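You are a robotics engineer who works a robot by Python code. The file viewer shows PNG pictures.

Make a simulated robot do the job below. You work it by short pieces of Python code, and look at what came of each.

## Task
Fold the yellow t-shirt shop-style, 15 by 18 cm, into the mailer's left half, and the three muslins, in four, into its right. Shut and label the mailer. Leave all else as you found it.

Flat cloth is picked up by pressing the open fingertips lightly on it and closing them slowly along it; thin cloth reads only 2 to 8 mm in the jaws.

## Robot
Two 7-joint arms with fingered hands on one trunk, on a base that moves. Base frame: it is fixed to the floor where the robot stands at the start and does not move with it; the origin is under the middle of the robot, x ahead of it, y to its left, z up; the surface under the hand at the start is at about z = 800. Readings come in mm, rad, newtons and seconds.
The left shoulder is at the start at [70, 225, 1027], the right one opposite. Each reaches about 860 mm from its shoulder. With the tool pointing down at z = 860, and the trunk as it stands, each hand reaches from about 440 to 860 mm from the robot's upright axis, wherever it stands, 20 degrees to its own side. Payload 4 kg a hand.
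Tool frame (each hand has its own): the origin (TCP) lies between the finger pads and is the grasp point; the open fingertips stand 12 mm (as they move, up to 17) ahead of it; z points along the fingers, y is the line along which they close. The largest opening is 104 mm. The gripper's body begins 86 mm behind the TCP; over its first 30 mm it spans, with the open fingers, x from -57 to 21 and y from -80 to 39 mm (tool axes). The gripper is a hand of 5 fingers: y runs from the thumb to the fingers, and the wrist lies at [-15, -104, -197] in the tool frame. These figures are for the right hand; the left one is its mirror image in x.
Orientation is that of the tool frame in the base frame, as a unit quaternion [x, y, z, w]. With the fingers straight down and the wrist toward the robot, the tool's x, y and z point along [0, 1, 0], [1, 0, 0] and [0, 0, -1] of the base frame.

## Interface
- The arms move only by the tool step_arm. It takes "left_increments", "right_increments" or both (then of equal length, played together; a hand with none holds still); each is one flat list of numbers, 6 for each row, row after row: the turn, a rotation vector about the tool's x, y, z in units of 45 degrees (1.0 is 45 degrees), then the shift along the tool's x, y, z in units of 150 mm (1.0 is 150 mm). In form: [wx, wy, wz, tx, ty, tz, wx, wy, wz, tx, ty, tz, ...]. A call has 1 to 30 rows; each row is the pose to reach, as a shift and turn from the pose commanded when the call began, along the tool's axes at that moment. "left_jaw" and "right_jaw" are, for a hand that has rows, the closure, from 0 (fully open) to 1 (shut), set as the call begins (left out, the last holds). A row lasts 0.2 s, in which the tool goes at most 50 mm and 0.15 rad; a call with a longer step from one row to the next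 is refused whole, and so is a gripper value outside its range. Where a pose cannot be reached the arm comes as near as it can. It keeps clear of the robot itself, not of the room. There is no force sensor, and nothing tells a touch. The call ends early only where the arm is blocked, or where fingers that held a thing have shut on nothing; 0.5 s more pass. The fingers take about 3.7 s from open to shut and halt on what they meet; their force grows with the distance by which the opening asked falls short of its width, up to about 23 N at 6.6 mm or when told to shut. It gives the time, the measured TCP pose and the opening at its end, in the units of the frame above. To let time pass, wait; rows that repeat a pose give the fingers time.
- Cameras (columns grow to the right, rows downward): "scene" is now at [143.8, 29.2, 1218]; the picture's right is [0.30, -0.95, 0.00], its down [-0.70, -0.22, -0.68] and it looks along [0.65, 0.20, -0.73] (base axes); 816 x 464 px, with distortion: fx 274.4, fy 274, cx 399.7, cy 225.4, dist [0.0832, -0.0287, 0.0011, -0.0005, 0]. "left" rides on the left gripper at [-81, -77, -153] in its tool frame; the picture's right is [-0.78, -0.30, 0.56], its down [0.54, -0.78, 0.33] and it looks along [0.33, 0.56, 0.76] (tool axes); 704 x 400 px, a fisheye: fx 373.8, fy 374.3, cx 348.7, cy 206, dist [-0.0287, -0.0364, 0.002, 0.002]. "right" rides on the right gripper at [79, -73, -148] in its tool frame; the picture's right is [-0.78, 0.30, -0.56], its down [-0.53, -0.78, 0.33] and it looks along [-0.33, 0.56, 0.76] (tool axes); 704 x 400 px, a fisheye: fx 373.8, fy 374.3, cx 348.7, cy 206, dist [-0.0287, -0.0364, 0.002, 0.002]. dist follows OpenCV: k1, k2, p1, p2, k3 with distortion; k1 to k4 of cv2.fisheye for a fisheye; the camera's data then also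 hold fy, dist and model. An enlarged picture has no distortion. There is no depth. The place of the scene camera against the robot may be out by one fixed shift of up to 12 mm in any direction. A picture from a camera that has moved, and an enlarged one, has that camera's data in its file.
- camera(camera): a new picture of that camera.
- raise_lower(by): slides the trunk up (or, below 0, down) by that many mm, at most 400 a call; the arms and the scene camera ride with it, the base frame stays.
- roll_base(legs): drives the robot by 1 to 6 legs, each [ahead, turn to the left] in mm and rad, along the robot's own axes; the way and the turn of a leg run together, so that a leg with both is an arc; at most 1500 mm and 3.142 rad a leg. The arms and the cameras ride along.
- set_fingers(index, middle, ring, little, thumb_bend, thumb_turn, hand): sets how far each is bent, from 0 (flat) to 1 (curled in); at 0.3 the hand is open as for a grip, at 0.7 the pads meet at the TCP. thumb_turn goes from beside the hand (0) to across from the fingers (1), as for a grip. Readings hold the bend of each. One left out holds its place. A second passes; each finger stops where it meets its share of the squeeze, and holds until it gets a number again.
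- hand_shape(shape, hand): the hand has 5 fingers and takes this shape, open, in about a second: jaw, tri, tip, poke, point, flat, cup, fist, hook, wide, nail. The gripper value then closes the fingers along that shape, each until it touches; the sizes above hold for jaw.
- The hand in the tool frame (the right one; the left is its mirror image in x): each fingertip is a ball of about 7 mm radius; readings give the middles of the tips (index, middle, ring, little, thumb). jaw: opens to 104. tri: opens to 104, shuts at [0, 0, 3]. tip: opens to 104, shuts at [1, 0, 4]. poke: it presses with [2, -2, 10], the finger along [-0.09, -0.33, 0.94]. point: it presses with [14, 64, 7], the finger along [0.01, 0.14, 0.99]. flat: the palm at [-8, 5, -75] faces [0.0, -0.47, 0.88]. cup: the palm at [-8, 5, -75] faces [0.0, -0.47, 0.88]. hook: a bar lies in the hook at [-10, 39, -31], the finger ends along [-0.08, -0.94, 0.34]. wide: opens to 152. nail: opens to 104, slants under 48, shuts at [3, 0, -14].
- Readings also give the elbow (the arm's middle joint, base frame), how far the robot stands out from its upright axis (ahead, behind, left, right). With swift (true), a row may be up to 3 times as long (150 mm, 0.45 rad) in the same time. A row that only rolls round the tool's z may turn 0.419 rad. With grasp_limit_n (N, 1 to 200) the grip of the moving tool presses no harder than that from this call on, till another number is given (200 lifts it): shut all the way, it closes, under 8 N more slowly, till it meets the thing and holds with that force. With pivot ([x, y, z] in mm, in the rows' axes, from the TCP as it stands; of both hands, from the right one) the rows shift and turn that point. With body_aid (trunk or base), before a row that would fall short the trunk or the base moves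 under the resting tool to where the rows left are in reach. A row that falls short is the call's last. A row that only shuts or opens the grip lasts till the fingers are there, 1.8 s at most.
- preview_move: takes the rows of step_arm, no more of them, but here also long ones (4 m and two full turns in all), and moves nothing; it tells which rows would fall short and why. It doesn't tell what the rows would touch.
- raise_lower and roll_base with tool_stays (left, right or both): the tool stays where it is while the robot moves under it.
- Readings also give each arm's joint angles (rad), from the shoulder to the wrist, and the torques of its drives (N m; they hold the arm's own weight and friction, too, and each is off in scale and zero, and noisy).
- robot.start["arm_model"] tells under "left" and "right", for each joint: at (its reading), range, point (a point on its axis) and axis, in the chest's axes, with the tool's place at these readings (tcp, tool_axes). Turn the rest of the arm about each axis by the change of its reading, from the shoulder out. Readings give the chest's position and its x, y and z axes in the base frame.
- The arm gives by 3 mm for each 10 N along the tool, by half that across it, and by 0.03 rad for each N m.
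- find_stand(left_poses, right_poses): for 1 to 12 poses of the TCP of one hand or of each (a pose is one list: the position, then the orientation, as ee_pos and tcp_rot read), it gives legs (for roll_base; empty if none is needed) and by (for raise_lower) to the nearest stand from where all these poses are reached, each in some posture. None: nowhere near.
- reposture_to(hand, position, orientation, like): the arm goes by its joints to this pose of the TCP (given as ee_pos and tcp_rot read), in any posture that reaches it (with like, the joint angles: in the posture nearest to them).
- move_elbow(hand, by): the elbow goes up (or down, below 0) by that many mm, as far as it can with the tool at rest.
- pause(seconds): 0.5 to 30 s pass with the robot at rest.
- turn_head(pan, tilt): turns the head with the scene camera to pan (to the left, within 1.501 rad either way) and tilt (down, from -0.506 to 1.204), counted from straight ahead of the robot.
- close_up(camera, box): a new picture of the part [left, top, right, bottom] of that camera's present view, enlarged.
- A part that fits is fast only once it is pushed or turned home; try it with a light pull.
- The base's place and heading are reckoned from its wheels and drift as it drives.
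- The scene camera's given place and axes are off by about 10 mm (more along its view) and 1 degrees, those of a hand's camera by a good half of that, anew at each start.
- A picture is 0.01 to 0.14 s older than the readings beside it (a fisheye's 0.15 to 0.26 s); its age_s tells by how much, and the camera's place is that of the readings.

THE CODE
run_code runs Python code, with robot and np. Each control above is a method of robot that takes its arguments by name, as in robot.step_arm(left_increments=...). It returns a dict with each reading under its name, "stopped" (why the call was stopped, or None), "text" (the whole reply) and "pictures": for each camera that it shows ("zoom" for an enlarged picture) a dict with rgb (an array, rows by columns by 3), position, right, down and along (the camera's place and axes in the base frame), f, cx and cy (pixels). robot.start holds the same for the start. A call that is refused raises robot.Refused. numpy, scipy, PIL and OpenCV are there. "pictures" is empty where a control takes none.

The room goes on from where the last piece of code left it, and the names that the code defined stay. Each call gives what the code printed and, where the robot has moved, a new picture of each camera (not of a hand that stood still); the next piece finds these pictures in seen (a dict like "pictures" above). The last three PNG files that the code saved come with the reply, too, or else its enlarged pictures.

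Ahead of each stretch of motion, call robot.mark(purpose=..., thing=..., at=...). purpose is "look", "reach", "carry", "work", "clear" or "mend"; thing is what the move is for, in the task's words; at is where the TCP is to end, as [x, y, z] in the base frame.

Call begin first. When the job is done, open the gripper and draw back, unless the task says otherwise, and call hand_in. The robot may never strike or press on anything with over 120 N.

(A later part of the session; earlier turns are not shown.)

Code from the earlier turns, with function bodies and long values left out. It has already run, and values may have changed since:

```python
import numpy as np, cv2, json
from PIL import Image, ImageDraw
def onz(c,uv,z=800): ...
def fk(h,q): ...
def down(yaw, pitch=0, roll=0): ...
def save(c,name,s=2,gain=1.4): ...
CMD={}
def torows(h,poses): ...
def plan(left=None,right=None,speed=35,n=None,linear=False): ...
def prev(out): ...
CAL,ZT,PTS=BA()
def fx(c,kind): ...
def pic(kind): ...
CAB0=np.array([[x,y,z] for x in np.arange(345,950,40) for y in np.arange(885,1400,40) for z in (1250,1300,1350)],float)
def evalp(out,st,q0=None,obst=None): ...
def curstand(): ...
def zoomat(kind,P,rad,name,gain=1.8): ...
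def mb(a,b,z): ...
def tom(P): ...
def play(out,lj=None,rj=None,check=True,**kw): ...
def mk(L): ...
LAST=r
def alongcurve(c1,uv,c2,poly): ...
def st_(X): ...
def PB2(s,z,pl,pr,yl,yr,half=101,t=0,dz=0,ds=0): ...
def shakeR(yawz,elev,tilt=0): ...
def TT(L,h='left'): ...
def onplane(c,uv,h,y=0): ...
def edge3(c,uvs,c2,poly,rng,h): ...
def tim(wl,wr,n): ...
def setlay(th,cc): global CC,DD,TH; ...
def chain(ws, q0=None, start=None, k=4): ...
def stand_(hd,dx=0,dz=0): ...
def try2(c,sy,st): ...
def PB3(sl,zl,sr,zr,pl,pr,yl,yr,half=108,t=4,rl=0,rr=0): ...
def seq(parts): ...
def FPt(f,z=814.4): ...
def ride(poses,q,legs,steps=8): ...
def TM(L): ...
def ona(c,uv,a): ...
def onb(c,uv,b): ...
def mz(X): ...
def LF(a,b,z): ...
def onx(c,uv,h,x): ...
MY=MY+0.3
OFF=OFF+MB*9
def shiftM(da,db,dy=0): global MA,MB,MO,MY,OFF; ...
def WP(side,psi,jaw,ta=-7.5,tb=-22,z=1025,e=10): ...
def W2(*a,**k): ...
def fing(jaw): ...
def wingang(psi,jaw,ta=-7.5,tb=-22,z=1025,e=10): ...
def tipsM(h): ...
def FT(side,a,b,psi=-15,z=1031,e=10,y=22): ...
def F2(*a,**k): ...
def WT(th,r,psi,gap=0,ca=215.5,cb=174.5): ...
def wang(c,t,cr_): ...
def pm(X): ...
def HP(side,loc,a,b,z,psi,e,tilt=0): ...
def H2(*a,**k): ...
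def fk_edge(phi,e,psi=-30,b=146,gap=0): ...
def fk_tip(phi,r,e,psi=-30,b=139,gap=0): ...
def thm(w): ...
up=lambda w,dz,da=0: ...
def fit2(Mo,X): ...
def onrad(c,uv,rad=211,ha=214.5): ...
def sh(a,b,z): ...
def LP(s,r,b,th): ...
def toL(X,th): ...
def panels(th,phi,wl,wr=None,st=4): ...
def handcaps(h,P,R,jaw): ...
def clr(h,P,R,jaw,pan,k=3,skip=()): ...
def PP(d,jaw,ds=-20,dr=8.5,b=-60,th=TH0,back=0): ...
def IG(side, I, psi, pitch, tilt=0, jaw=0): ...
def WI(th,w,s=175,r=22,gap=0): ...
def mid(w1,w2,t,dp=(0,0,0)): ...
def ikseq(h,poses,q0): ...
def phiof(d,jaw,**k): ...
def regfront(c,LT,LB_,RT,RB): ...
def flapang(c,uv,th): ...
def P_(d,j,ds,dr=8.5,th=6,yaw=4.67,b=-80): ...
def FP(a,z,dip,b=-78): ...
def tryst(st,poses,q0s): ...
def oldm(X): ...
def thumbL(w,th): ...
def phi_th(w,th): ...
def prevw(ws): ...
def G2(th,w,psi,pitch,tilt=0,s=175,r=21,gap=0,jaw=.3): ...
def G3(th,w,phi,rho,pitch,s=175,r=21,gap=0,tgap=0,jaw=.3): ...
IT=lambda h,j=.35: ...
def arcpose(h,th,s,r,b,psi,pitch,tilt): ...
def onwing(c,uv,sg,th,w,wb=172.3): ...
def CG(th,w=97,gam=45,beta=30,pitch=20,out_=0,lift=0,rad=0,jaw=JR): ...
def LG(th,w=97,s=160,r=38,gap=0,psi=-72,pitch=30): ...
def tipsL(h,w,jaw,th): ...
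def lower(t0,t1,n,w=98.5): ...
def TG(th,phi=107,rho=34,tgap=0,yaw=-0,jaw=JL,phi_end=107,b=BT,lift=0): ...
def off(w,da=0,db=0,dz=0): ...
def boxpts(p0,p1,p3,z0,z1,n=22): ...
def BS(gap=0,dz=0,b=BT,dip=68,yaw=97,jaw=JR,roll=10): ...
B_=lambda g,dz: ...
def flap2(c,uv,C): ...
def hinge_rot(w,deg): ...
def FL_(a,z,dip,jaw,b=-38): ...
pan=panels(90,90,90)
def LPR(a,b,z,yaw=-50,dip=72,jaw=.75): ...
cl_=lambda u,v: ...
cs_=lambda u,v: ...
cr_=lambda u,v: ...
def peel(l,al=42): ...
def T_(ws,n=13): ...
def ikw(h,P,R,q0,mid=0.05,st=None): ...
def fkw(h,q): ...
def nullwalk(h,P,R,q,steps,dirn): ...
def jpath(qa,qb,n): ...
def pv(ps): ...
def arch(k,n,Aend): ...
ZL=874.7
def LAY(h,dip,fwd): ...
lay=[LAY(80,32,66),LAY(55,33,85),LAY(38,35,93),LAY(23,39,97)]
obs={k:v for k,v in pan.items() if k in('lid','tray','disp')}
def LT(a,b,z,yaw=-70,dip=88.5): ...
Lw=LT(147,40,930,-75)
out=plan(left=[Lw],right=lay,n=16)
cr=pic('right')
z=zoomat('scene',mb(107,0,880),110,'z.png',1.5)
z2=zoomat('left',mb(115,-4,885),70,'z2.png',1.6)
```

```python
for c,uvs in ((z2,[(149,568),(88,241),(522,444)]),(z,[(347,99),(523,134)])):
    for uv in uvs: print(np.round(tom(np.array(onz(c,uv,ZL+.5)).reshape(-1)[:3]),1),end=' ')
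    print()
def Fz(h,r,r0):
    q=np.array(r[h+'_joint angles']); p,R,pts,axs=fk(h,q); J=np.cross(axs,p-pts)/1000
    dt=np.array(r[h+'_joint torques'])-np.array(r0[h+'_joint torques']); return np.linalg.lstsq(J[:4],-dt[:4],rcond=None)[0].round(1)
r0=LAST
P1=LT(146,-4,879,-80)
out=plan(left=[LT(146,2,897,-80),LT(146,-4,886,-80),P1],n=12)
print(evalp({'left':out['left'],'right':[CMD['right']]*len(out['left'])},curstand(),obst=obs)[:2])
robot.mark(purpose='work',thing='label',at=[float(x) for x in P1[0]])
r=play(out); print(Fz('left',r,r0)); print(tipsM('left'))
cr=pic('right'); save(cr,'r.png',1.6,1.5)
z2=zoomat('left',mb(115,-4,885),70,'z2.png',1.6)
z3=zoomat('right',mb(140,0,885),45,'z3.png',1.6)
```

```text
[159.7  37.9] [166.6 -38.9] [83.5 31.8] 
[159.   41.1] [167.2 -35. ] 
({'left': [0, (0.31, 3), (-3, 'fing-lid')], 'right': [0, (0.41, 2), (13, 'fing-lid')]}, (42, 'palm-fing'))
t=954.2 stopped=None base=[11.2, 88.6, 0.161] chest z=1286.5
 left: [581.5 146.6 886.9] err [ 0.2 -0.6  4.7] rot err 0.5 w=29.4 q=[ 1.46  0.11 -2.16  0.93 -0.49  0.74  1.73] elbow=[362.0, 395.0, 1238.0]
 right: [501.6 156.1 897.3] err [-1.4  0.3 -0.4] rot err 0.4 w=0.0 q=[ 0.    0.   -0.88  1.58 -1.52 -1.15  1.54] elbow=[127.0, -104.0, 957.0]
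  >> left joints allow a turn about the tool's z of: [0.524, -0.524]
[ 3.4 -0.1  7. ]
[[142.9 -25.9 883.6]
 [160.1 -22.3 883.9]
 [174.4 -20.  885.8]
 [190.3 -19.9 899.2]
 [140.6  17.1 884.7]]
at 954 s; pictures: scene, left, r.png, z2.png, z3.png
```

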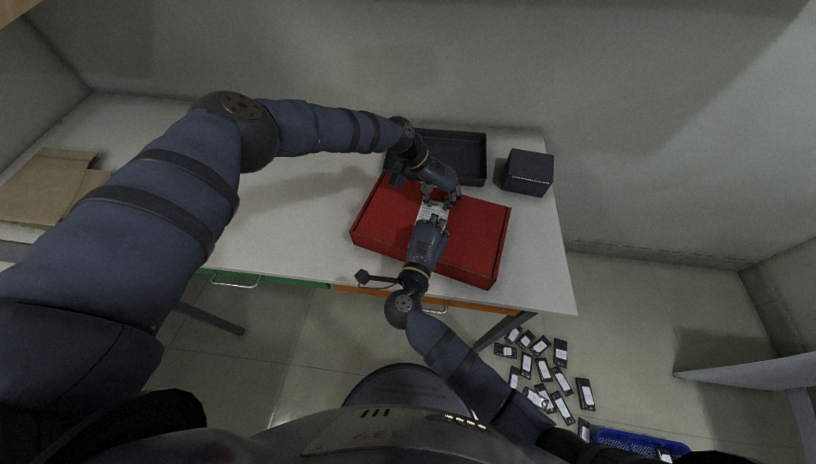

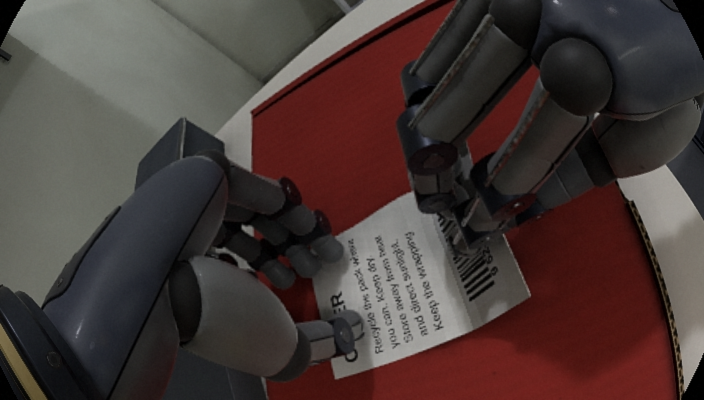

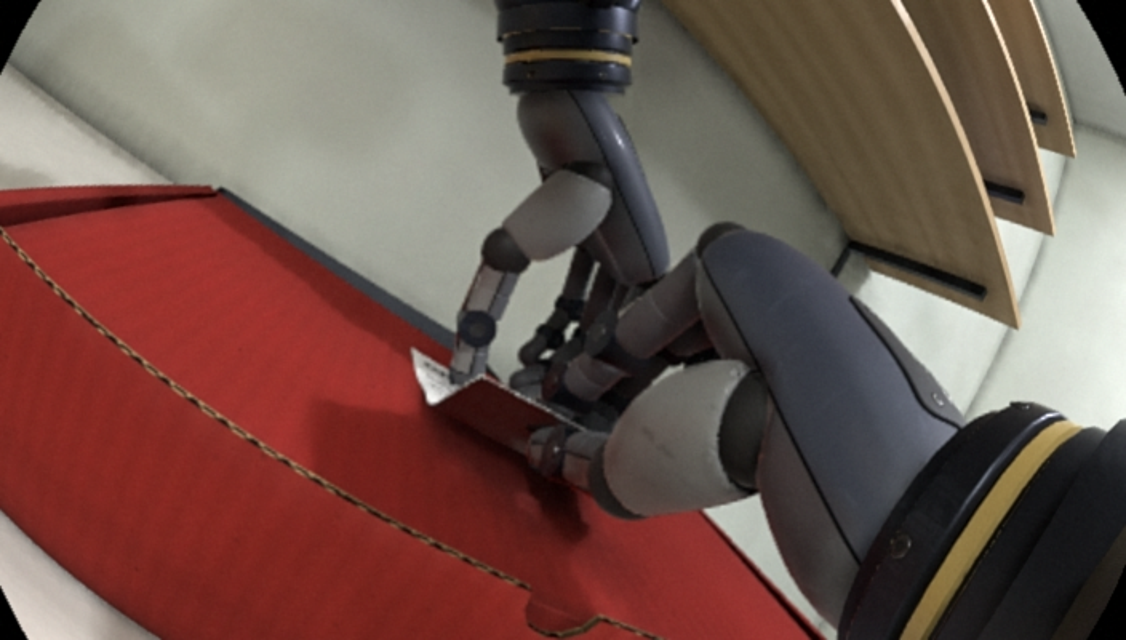

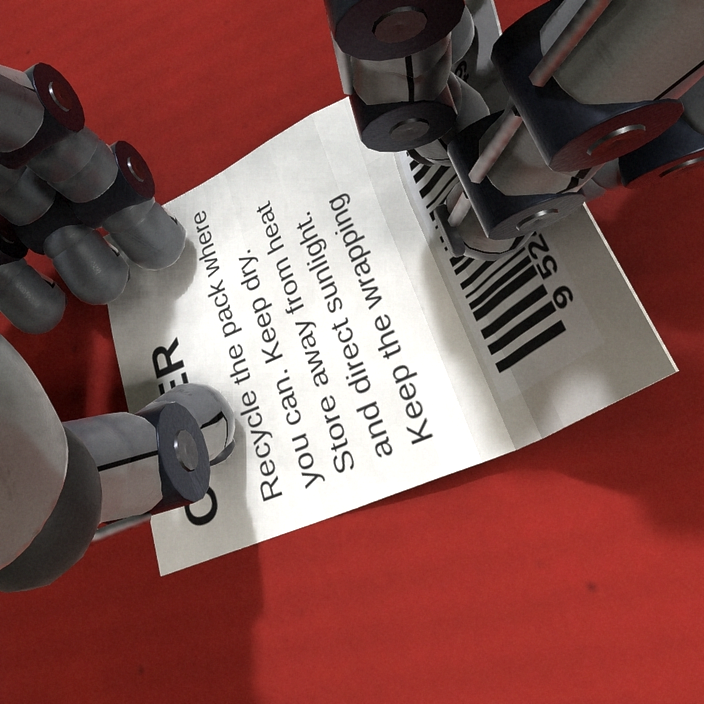

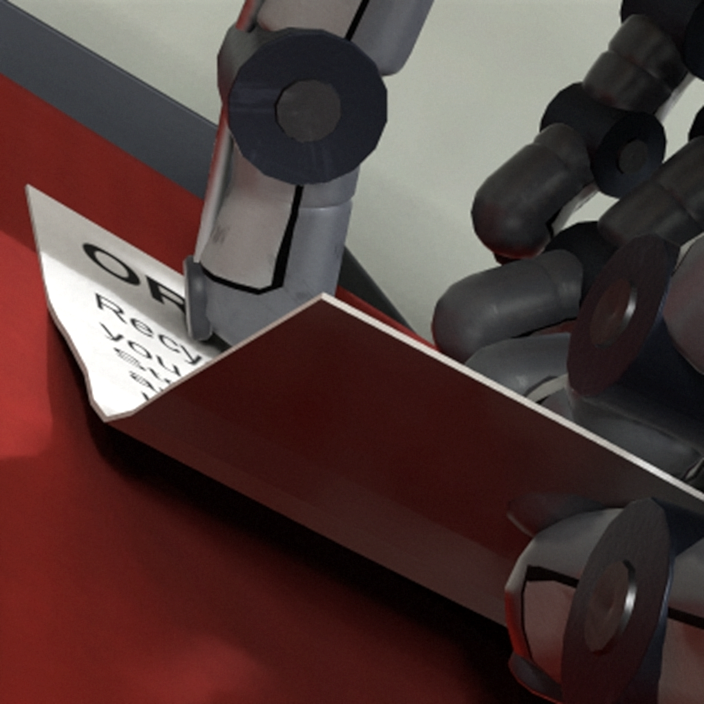

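```python
c0=CMD['right']
w1=off(c0,-16,0,8); w2=off(c0,-36,-6,22)
for nm,RW in [('a',(mb(25,-230,1010),down(MY+25,45))),('b',(mb(30,-260,1000),down(MY+15,45)))]:
    wm=(mb(22,-80,965),down(MY+8,49))
    out=plan(right=[w1,w2,wm,RW],n=16)
    print(nm,RW[0].round(),prev(out).split('\n')[0][:200])
    print(evalp({'right':out['right'],'left':[CMD['left']]*len(out['right'])},curstand(),obst=obs))
    print([tuple(np.round(np.r_[tom(p[0]),p[0][2]]).astype(int).tolist()) for p in out['right']])
    print([clr('right',*p,.85,obs,1) for p in out['right'][:6]])
```

```text
a [ 438.  -65. 1010.] every row is in reach
({'right': [0, (0.04, 4), (15, 'fing-lid')], 'left': [0, (0.44, 3), (-3, 'fing-lid')]}, (45, 'palm-fing'), {'right': array([-0.456,  1.151, -0.48 ,  2.475, -0.991, -0.838,  1.701]), 'left': array([ 1.433,  0.117, -2.128,  0.927, -0.523,  0.74 ,  1.73 ])})
[(62, -4, 899), (51, -4, 905), (33, -8, 917), (26, -17, 928), (23, -33, 941), (22, -54, 952), (22, -75, 963), (22, -93, 971), (21, -112, 978), (21, -131, 986), (21, -151, 992), (22, -171, 998), (22, -192, 1003), (24, -213, 1008), (25, -226, 1009), (25, -230, 1010)]
[[(4.7, 'thtip-lid')], [(10.4, 'thtip-lid')], [(21.8, 'thtip-lid')], [(33.7, 'thtip-lid')], [(46.0, 'thtip-lid')], [(57.9, 'thtip-lid')]]
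b [ 440.  -95. 1000.] every row is in reach
({'right': [0, (0.05, 4), (15, 'fing-lid')], 'left': [0, (0.44, 3), (-3, 'fing-lid')]}, (45, 'palm-fing'), {'right': array([-0.508,  1.08 , -0.464,  2.464, -1.017, -0.976,  1.681]), 'left': array([ 1.433,  0.117, -2.128,  0.927, -0.523,  0.74 ,  1.73 ])})
[(62, -4, 900), (50, -4, 906), (31, -9, 919), (25, -20, 932), (23, -40, 946), (22, -63, 958), (22, -85, 967), (22, -106, 973), (22, -127, 980), (23, -148, 985), (23, -171, 990), (25, -193, 995), (26, -217, 998), (28, -240, 1000), (29, -255, 1000), (30, -260, 1000)]
[[(4.9, 'thtip-lid')], [(11.2, 'thtip-lid')], [(23.8, 'thtip-lid')], [(37.3, 'thtip-lid')], [(51.4, 'thtip-lid')], [(63.7, 'thtip-lid')]]
at 954 s; pictures: scene
```

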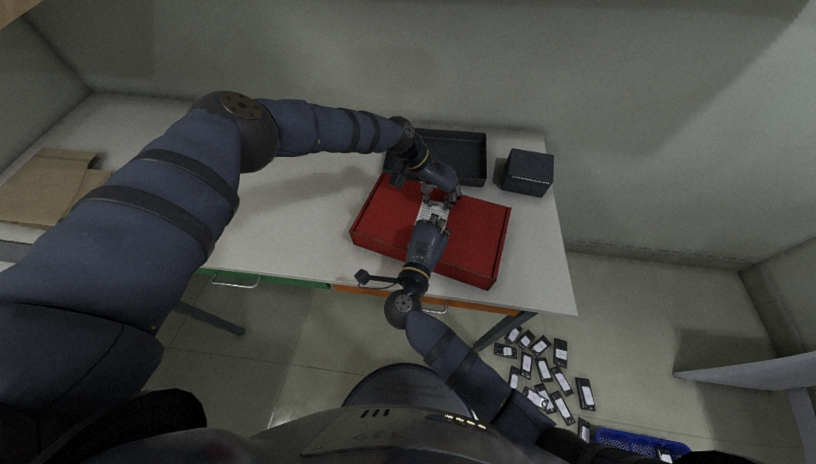

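```python
out=plan(right=[w1,w2],n=8); out={'right':[c0]*3+out['right']}
robot.mark(purpose='clear',thing='label',at=[float(x) for x in w2[0]])
r=play(out,rj=.85); print(Fz('left',r,r0))
cr=pic('right'); save(cr,'r.png',1.6,1.5)
z2=zoomat('left',mb(105,-4,880),70,'z2.png',1.6)
```

```text
t=958.3 stopped=None base=[11.2, 88.6, 0.161] chest z=1286.5
 left: [581.4 145.5 886.3] err [ 0.1 -1.7  4.1] rot err 0.3 w=25.9 q=[ 1.45  0.11 -2.15  0.93 -0.49  0.74  1.73] elbow=[361.0, 395.0, 1237.0]
 right: [466.2 154.2 919. ] err [-0.3  0.5 -0.7] rot err 0.3 w=16.4 q=[-0.07  0.02 -0.92  1.71 -1.55 -1.19  1.47] elbow=[101.0, -112.0, 956.0]
  >> right joints allow a turn about the tool's z of: [0.349, -4.887]
[ 2.6 -1.4  6.6]
at 958 s; pictures: scene, right, left, r.png, z2.png
```

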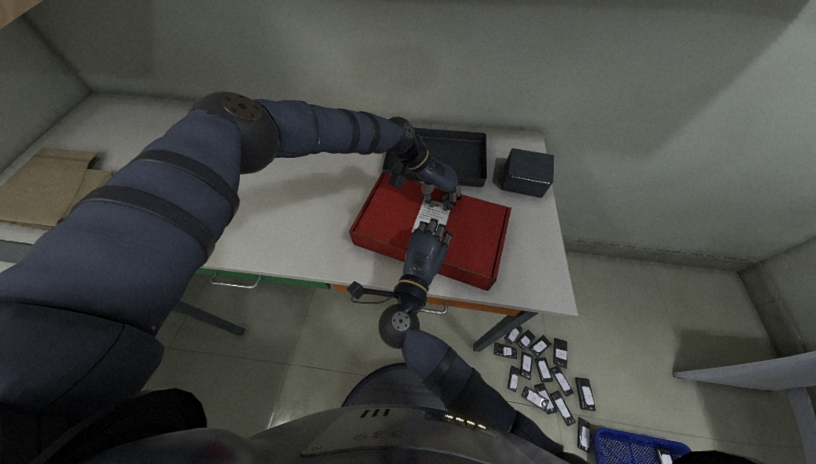

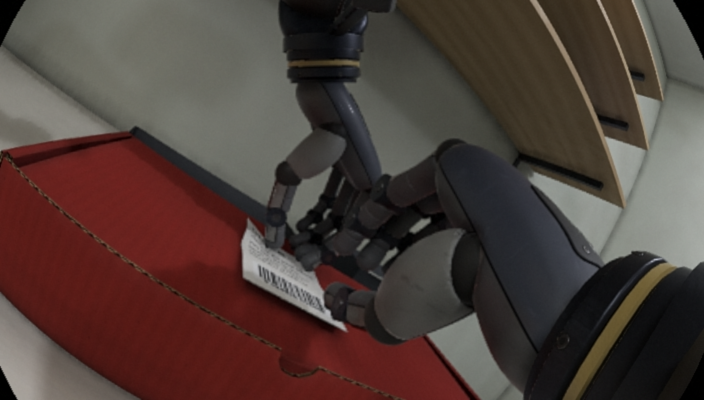

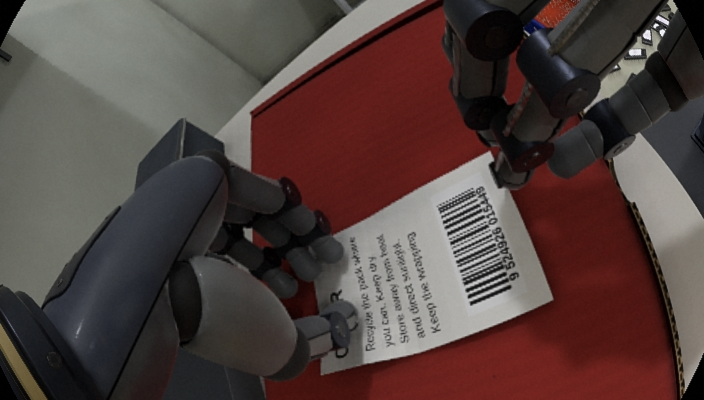

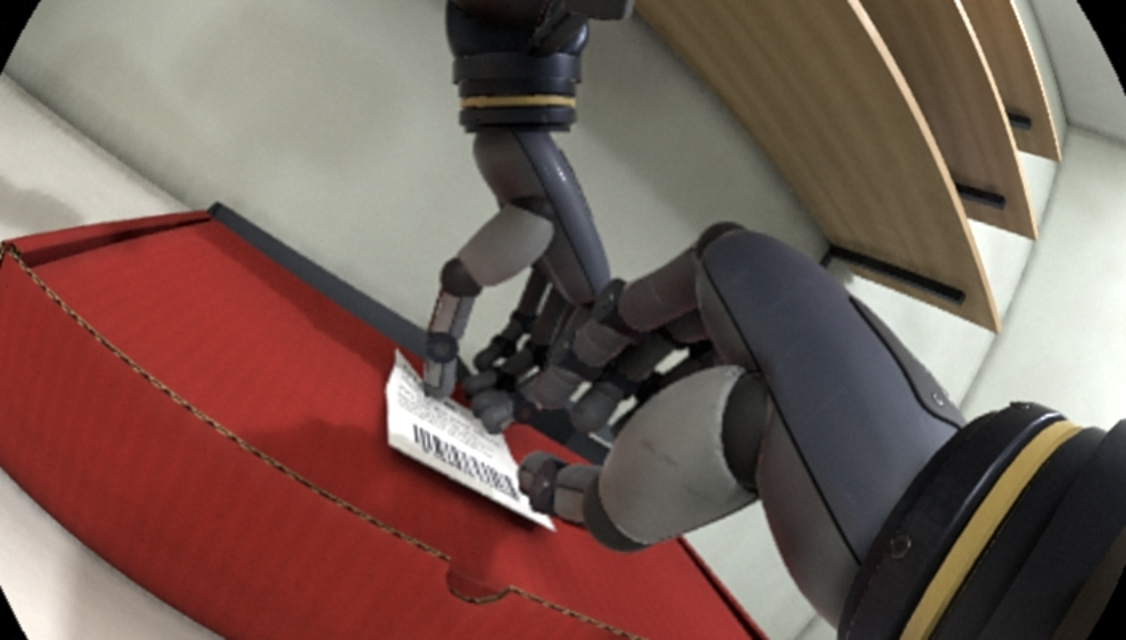

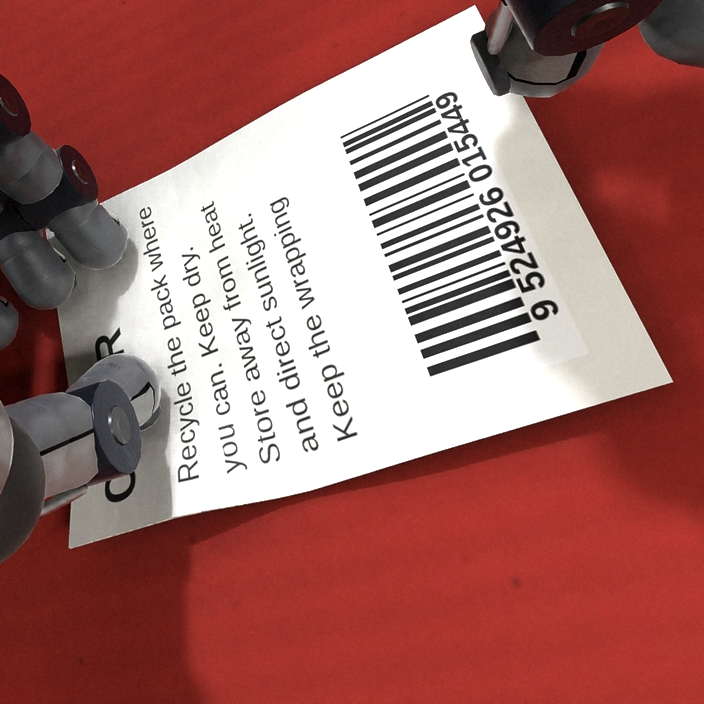

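```python
def dab(p0,p1,hh=12,n=6):
    # hop from p0 to p1: up, over, down, with one row of dwell
    L=[]
    for s,u in [(0.0,.55),(.15,1),(.55,1.05),(.92,.8),(1,.4),(1,.1),(1,0),(1,0)]:
        L.append((p0[0]*(1-s)+p1[0]*s+[0,0,hh*u],p1[1]))
    return L
Pd=[LT(116,-4,879.3,-80),LT(88,-6,879.3,-80),LT(60,-8,879.3,-80)]
lp=dab(CMD['left'],Pd[0],14)+dab(Pd[0],Pd[1],15)+dab(Pd[1],Pd[2],16)
RW=(mb(55,-285,1010),down(MY+15,45))
rp=plan(right=[(mb(24,-90,965),down(MY+6,49)),RW],n=14)['right']; rp=rp+[rp[-1]]*(len(lp)-len(rp))
out={'left':lp,'right':rp}
print(prev(out).split('\n')[0]); print(evalp(out,curstand(),obst=obs))
```

```text
every row is in reach
({'left': [0, (0.44, 3), (-2, 'fing-lid')], 'right': [0, (0.06, 4), (38, 'fing-lid')]}, (63, 'cam-palm'), {'left': array([ 1.378,  0.375, -1.952,  1.424, -1.079,  0.598,  2.161]), 'right': array([-0.594,  1.169, -0.286,  2.442, -0.945, -0.919,  1.766])})
at 958 s; pictures: scene
```

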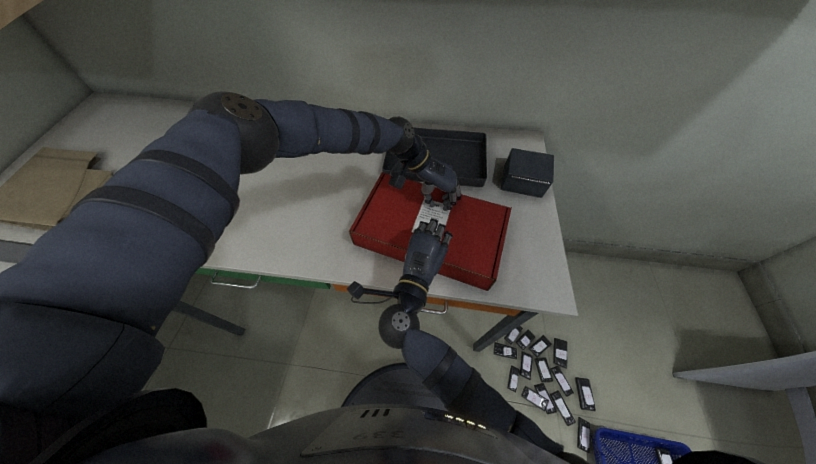

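```python
cs=pic('scene')
for zz in (800,1000): print(zz,np.round(onz(cs,(673,373),zz)))
qq=evalp(out,curstand(),obst=obs)[2]['right']; print(np.round(fkw('right',qq)[2][[3,5]]))
RW2=(mb(110,-290,1000),down(MY+10,45))
rp2=plan(right=[(mb(28,-95,965),down(MY+4,49)),(mb(55,-200,990),down(MY+8,47)),RW2],n=15)['right']; rp2=rp2+[rp2[-1]]*(len(lp)-len(rp2))
out2={'left':lp,'right':rp2}
print(prev(out2).split('\n')[0]); e=evalp(out2,curstand(),obst=obs); print(e); print(np.round(fkw('right',e[2]['right'])[2][[3,5]]),RW2[0])
```

```text
800 [[ 341. -388.  800.]]
1000 [[ 281. -235. 1000.]]
[[ 105. -428. 1165.]
 [ 254. -170. 1076.]]
every row is in reach
({'left': [0, (0.44, 3), (-2, 'fing-lid')], 'right': [0, (0.15, 4), (38, 'fing-lid')]}, (62, 'cam-palm'), {'left': array([ 1.378,  0.375, -1.952,  1.424, -1.079,  0.598,  2.161]), 'right': array([-0.374,  1.016, -0.313,  2.314, -0.776, -0.862,  1.588])})
[[ 112. -402. 1113.]
 [ 304. -163. 1066.]] [ 516.086 -133.261 1000.   ]
at 958 s; pictures: scene
```

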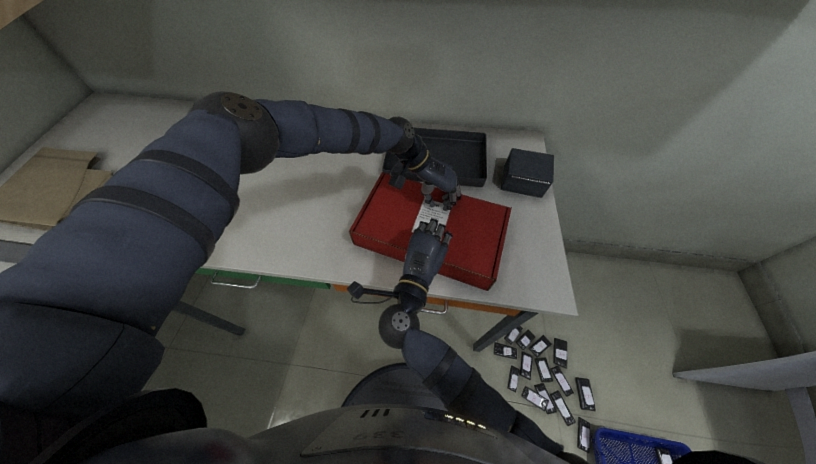

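```python
robot.mark(purpose='work',thing='label',at=[float(x) for x in Pd[2][0]])
r=play(out2,rj=0); print(Fz('left',r,r0)); print(tipsM('left'))
z=zoomat('scene',mb(107,0,880),110,'z.png',1.5)
cl=pic('left'); save(cl,'l.png',1.6,1.5)
```

```text
t=963.5 stopped=None base=[11.2, 88.6, 0.161] chest z=1286.4
 left: [495.2 152.2 885.6] err [-0.2 -0.3  3.1] rot err 0.5 w=26.6 q=[ 1.56  0.28 -2.24  1.43 -0.64  0.45  1.92] elbow=[348.0, 450.0, 1271.0]
 right: [ 517.  -132.1  999.3] err [ 0.9  1.2 -0.7] rot err 0.5 w=98.3 q=[-0.38  0.99 -0.3   2.31 -0.78 -0.84  1.57] elbow=[108.0, -398.0, 1108.0]
  >> left joints allow a turn about the tool's z of: [6.109, -0.524] | right joints allow a turn about the tool's z of: [2.094, -4.363]
[3.4 2.4 6.6]
[[ 55.8 -28.4 883.3]
 [ 73.4 -26.2 882. ]
 [ 89.2 -22.4 884.7]
 [103.9 -22.5 897.9]
 [ 54.3  11.6 882.6]]
at 963 s; pictures: scene, right, left, z.png, l.png
```

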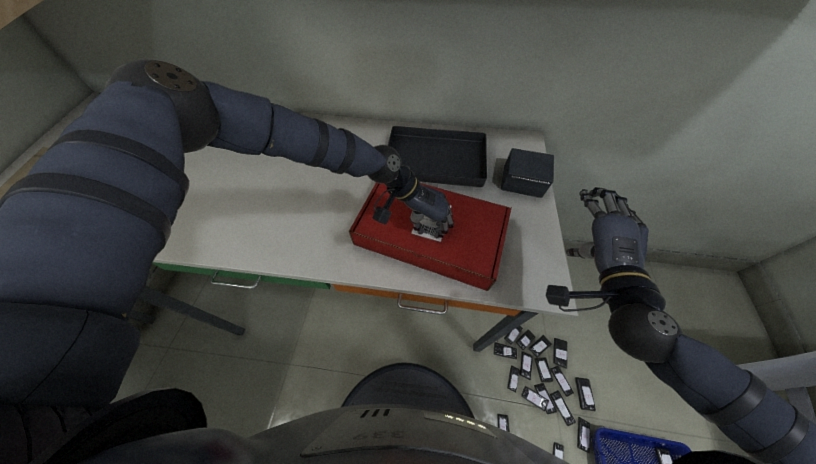

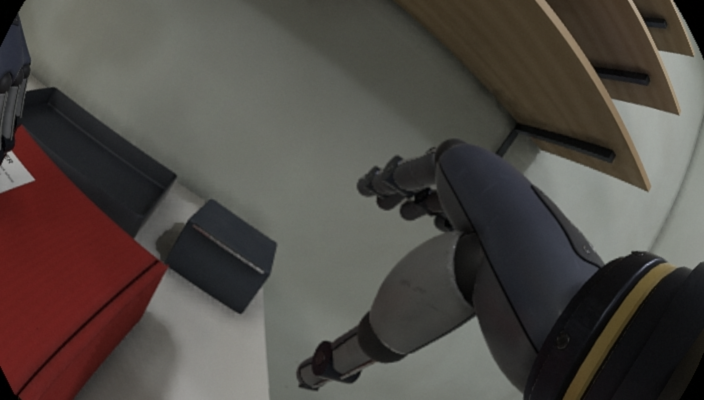

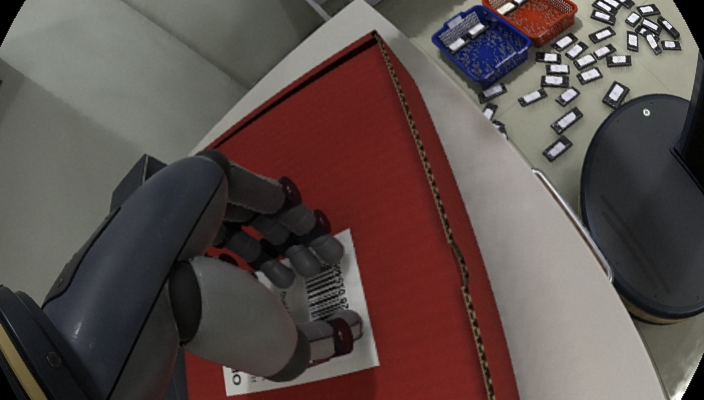

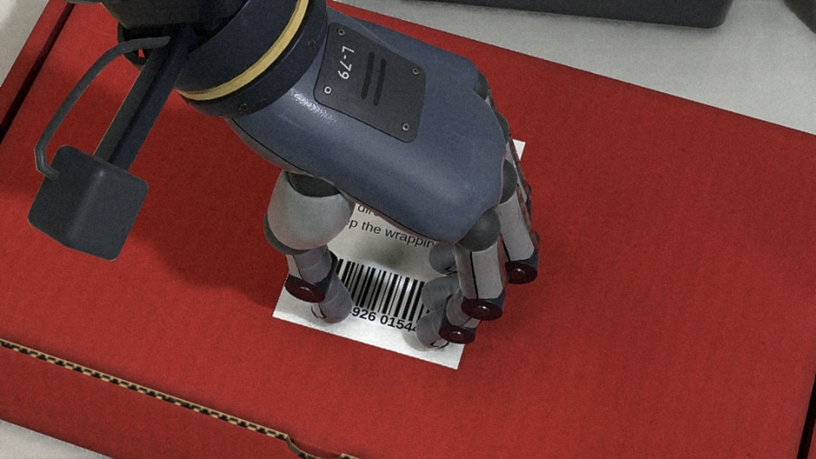

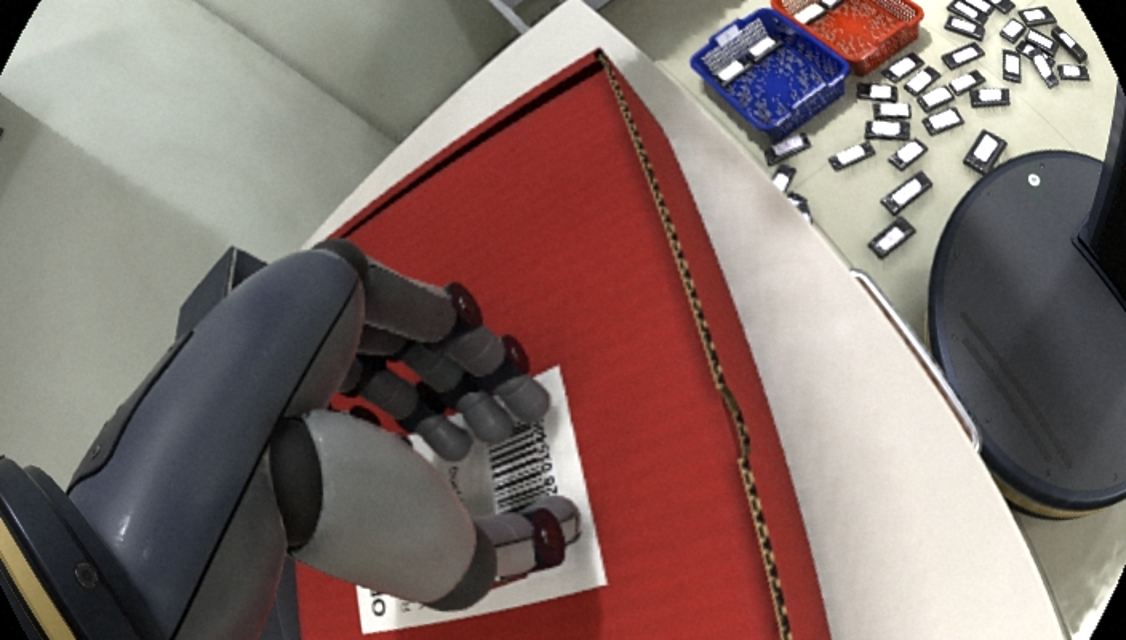

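```python
c0=CMD['left']; LW=LT(95,150,965,-72,68)
out=plan(left=[up(c0,22),LT(70,45,935,-78,82),LW],n=12)
print(evalp({'left':out['left']},curstand(),obst=obs))
robot.mark(purpose='clear',thing='label',at=[float(x) for x in LW[0]])
r=play(out,lj=.5)
z=zoomat('scene',mb(107,0,880),65,'z.png',1.3)
z2=zoomat('left',mb(105,-4,876),60,'z2.png',1.3)
z3=zoomat('scene',mb(107,0,850),190,'z3.png',1.5)
```

```text
({'left': [0, (0.34, 3), (2, 'fing-lid')]}, (999, ''), {'left': array([ 1.273,  0.751, -1.633,  1.277, -0.585,  0.903,  1.583])})
t=966.2 stopped=None base=[11.2, 88.6, 0.161] chest z=1286.4
 left: [547.  306.4 968.7] err [ 0.1 -0.3  0.7] rot err 0.4 w=52.1 q=[ 1.4   0.74 -1.86  1.28 -0.39  0.86  1.47] elbow=[259.0, 569.0, 1238.0]
 right: [ 517.8 -132.1  999.1] err [ 1.7  1.2 -0.9] rot err 0.5 w=98.3 q=[-0.38  0.99 -0.3   2.31 -0.78 -0.84  1.57] elbow=[109.0, -398.0, 1108.0]
  >> left joints allow a turn about the tool's z of: [6.283, -4.363]
at 966 s; pictures: scene, left, z.png, z2.png, z3.png
```

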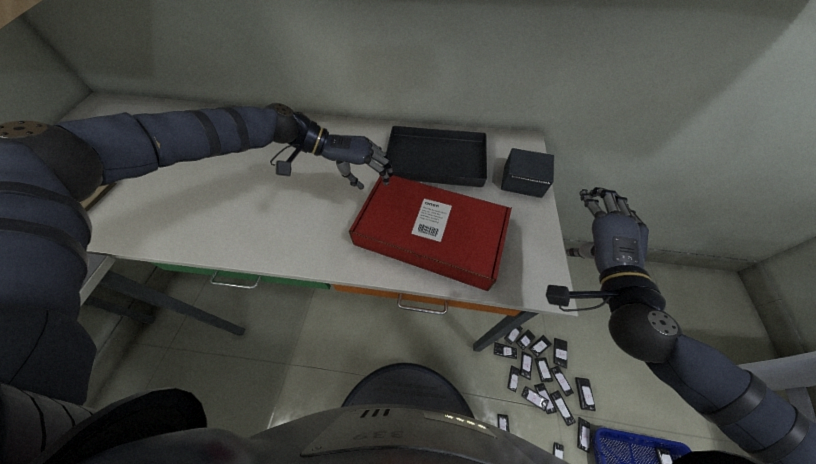

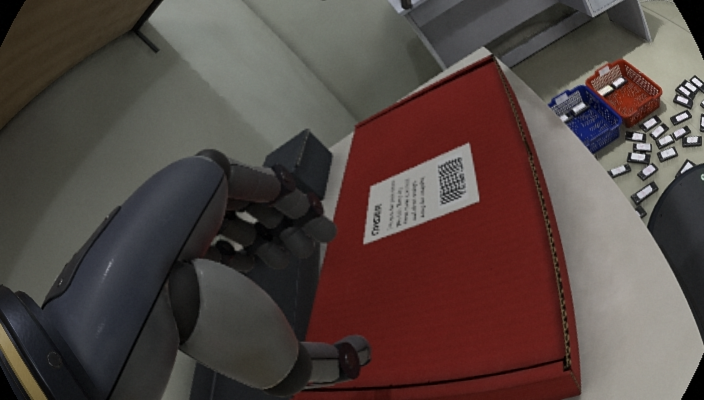

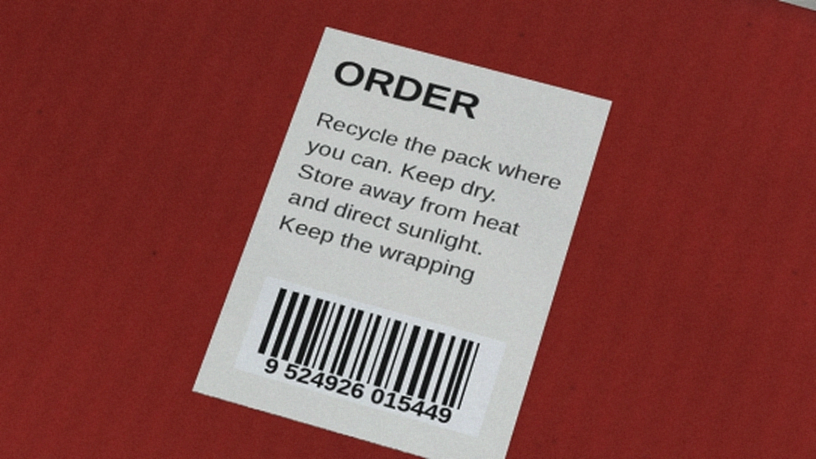

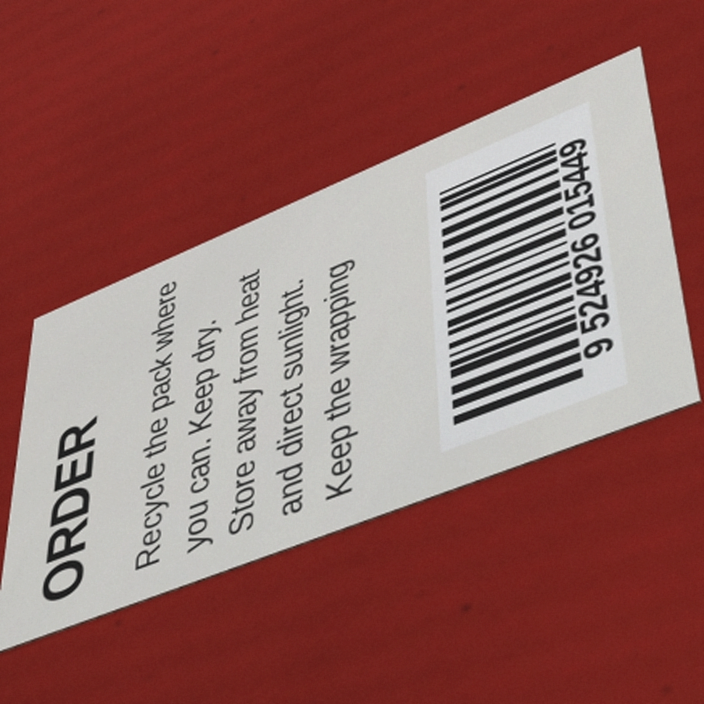

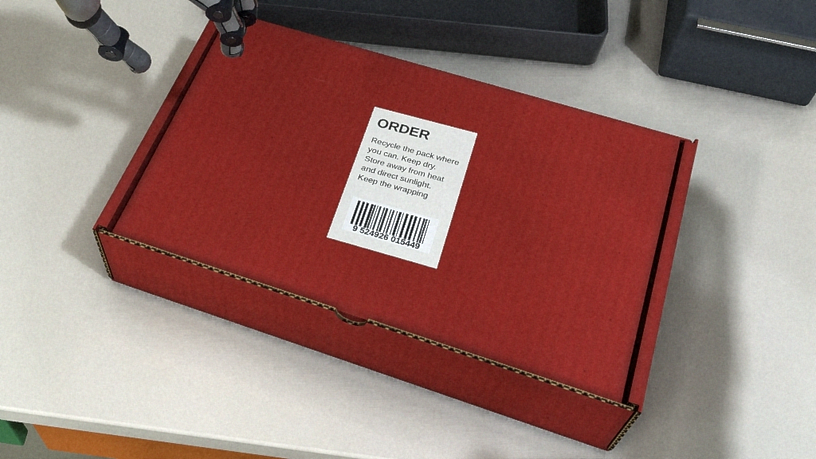

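```python
st=robot.start['pictures']['scene']
Image.fromarray(np.clip(st['rgb']*1.3,0,255).astype(np.uint8)).resize((1306,742),Image.BICUBIC).save('start.png')
cs=pic('scene'); save(cs,'s.png',1.6,1.3)
print({k:np.round(st[k],2) for k in ('position','along')})
```

```text
{'position': array([ 143.8,   29.2, 1218. ]), 'along': array([ 0.65,  0.2 , -0.73])}
at 966 s; pictures: start.png, s.png
```

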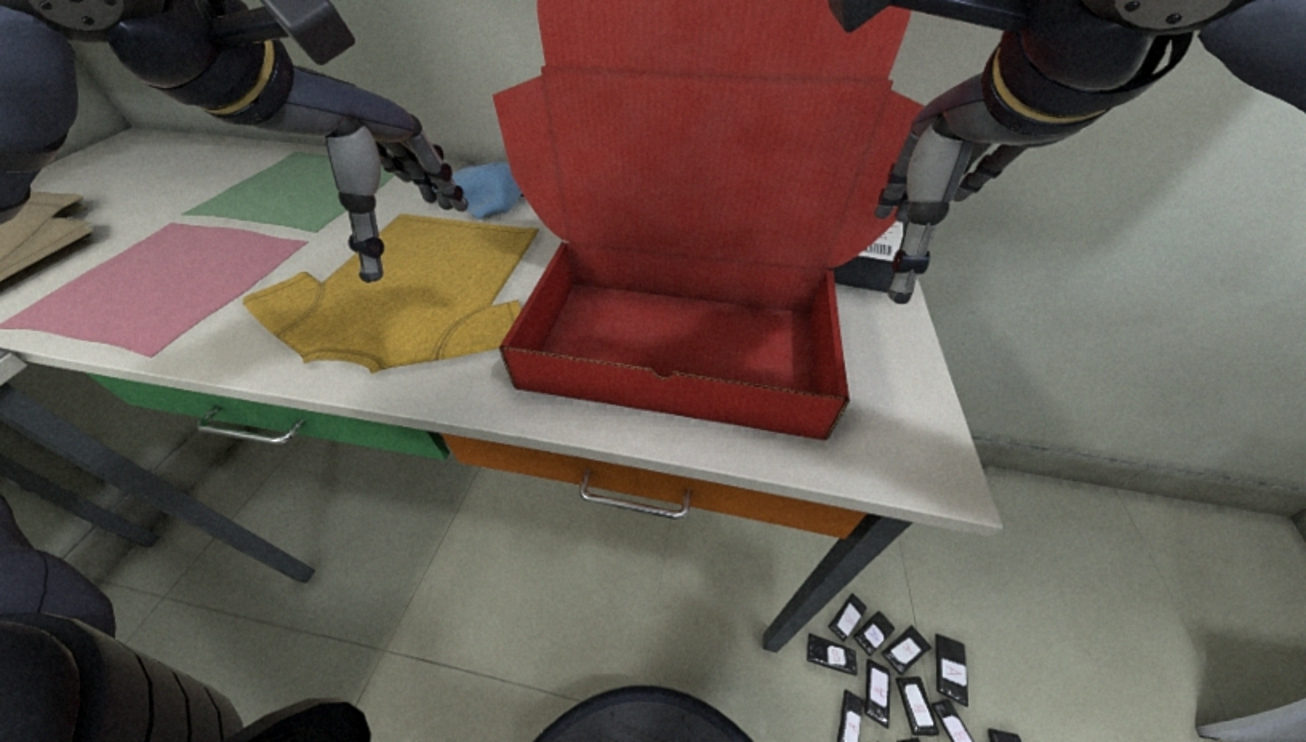

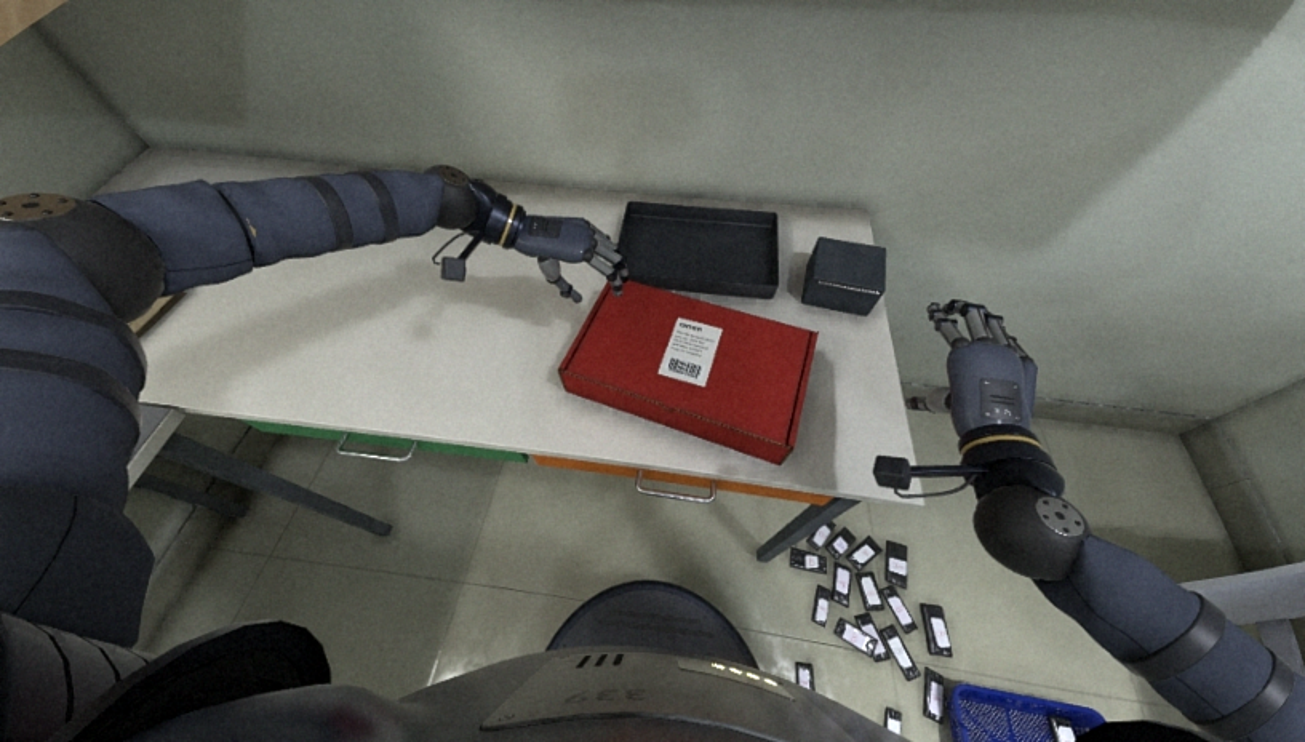

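```python
c0_=fx(robot.start['pictures']['scene'],'scene')
def G(c,uv,z): return np.array(onz(c,(uv[0]/1.6,uv[1]/1.6),z)).reshape(-1)[:3]
for nm,c,fl,fr,tc,te in (('start',c0_,(502,349),(848,401),(1001,526),(150,366)),('now',cs,(559,371),(795,449),(923,503),(200,410))):
    A,B=G(c,fl,873),G(c,fr,873); C,D=G(c,tc,ZT),G(c,te,ZT)
    u=(D-C)[:2]; u/=np.linalg.norm(u); v=np.array([u[1],-u[0]])
    w=(A-B)[:2]; w/=np.linalg.norm(w); n=np.array([w[1],-w[0]])
    cen=(A+B)[:2]/2+n*107
    print(nm,A.round(),B.round(),C.round(),'centre in table frame',np.round([(cen-C[:2])@v,(cen-C[:2])@u]),'angle',round(np.degrees(np.arctan2(-(w@v),w@u)),1), 'FR corner',np.round([(B-C)[:2]@v,(B-C)[:2]@u]))
```

```text
start [424. 286. 873.] [457. -77. 873.] [ 410. -230.  800.] centre in table frame [164. 333.] angle 0.7 FR corner [ 59. 149.]
now [453. 348. 873.] [416. -19. 873.] [ 414. -216.  800.] centre in table frame [169. 352.] angle -12.6 FR corner [ 25. 195.]
at 966 s; pictures: none, as the robot has not moved
```

```python
LE=LT(70,265,1005,-60,62)
out=plan(left=[LE],n=9)
e=evalp(out,curstand(),obst={'cab':CAB0+OFF}); print(e, np.round(fkw('left',e[2]['left'])[2][3]))
assert e[0]['left'][2][0]>60
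robot.mark(purpose='clear',thing='mailer',at=[float(x) for x in LE[0]])
r=play(out,lj=0)
z3=zoomat('scene',mb(107,0,850),210,'z3.png',1.5)
z2=zoomat('left',mb(20,0,870),150,'z2.png',1.4)
```

```text
({'left': [0, (0.73, 3), (292, 'fore-cab')]}, (999, ''), {'left': array([ 1.305,  1.015, -1.65 ,  1.301, -0.364,  0.941,  1.467])}) [ 180.  620. 1235.]
t=968.5 stopped=None base=[11.2, 88.6, 0.161] chest z=1286.4
 left: [ 535.4  423.6 1008.3] err [ 1.3 -0.1  0.5] rot err 0.7 w=97.6 q=[ 1.39  1.   -1.77  1.3  -0.3   0.93  1.43] elbow=[187.0, 619.0, 1247.0]
 right: [ 517.7 -132.   999.2] err [ 1.6  1.3 -0.8] rot err 0.5 w=98.3 q=[-0.38  0.99 -0.3   2.31 -0.78 -0.84  1.57] elbow=[109.0, -398.0, 1108.0]
  >> left joints allow a turn about the tool's z of: [6.283, -1.047]
at 971 s; pictures: scene, left, z3.png, z2.png
```

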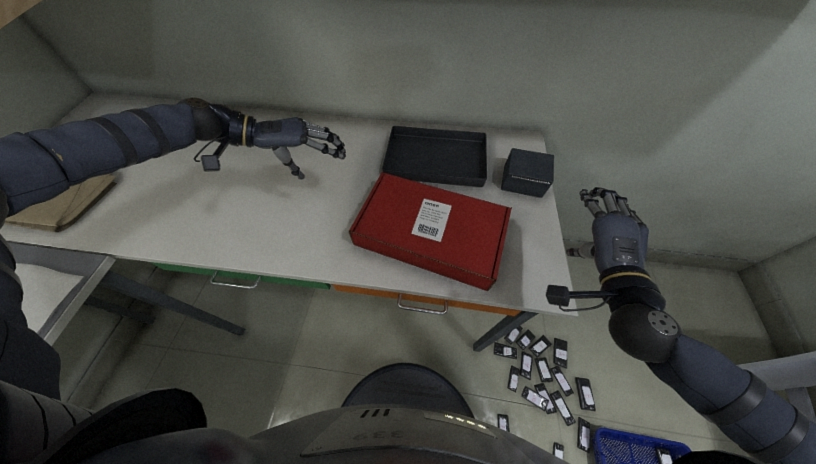

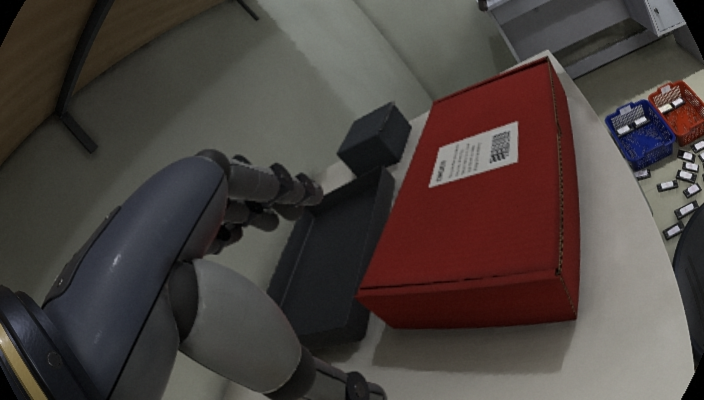

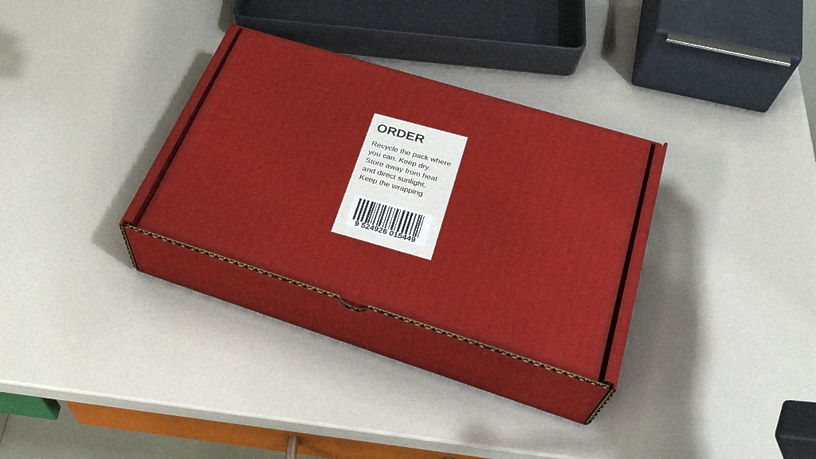

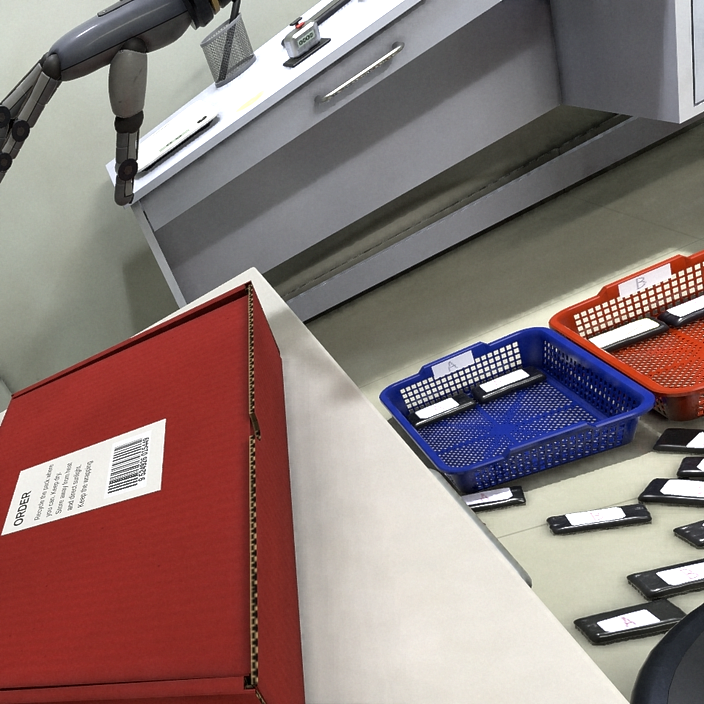

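Request:
hand_in()

```text
Handed in.
```

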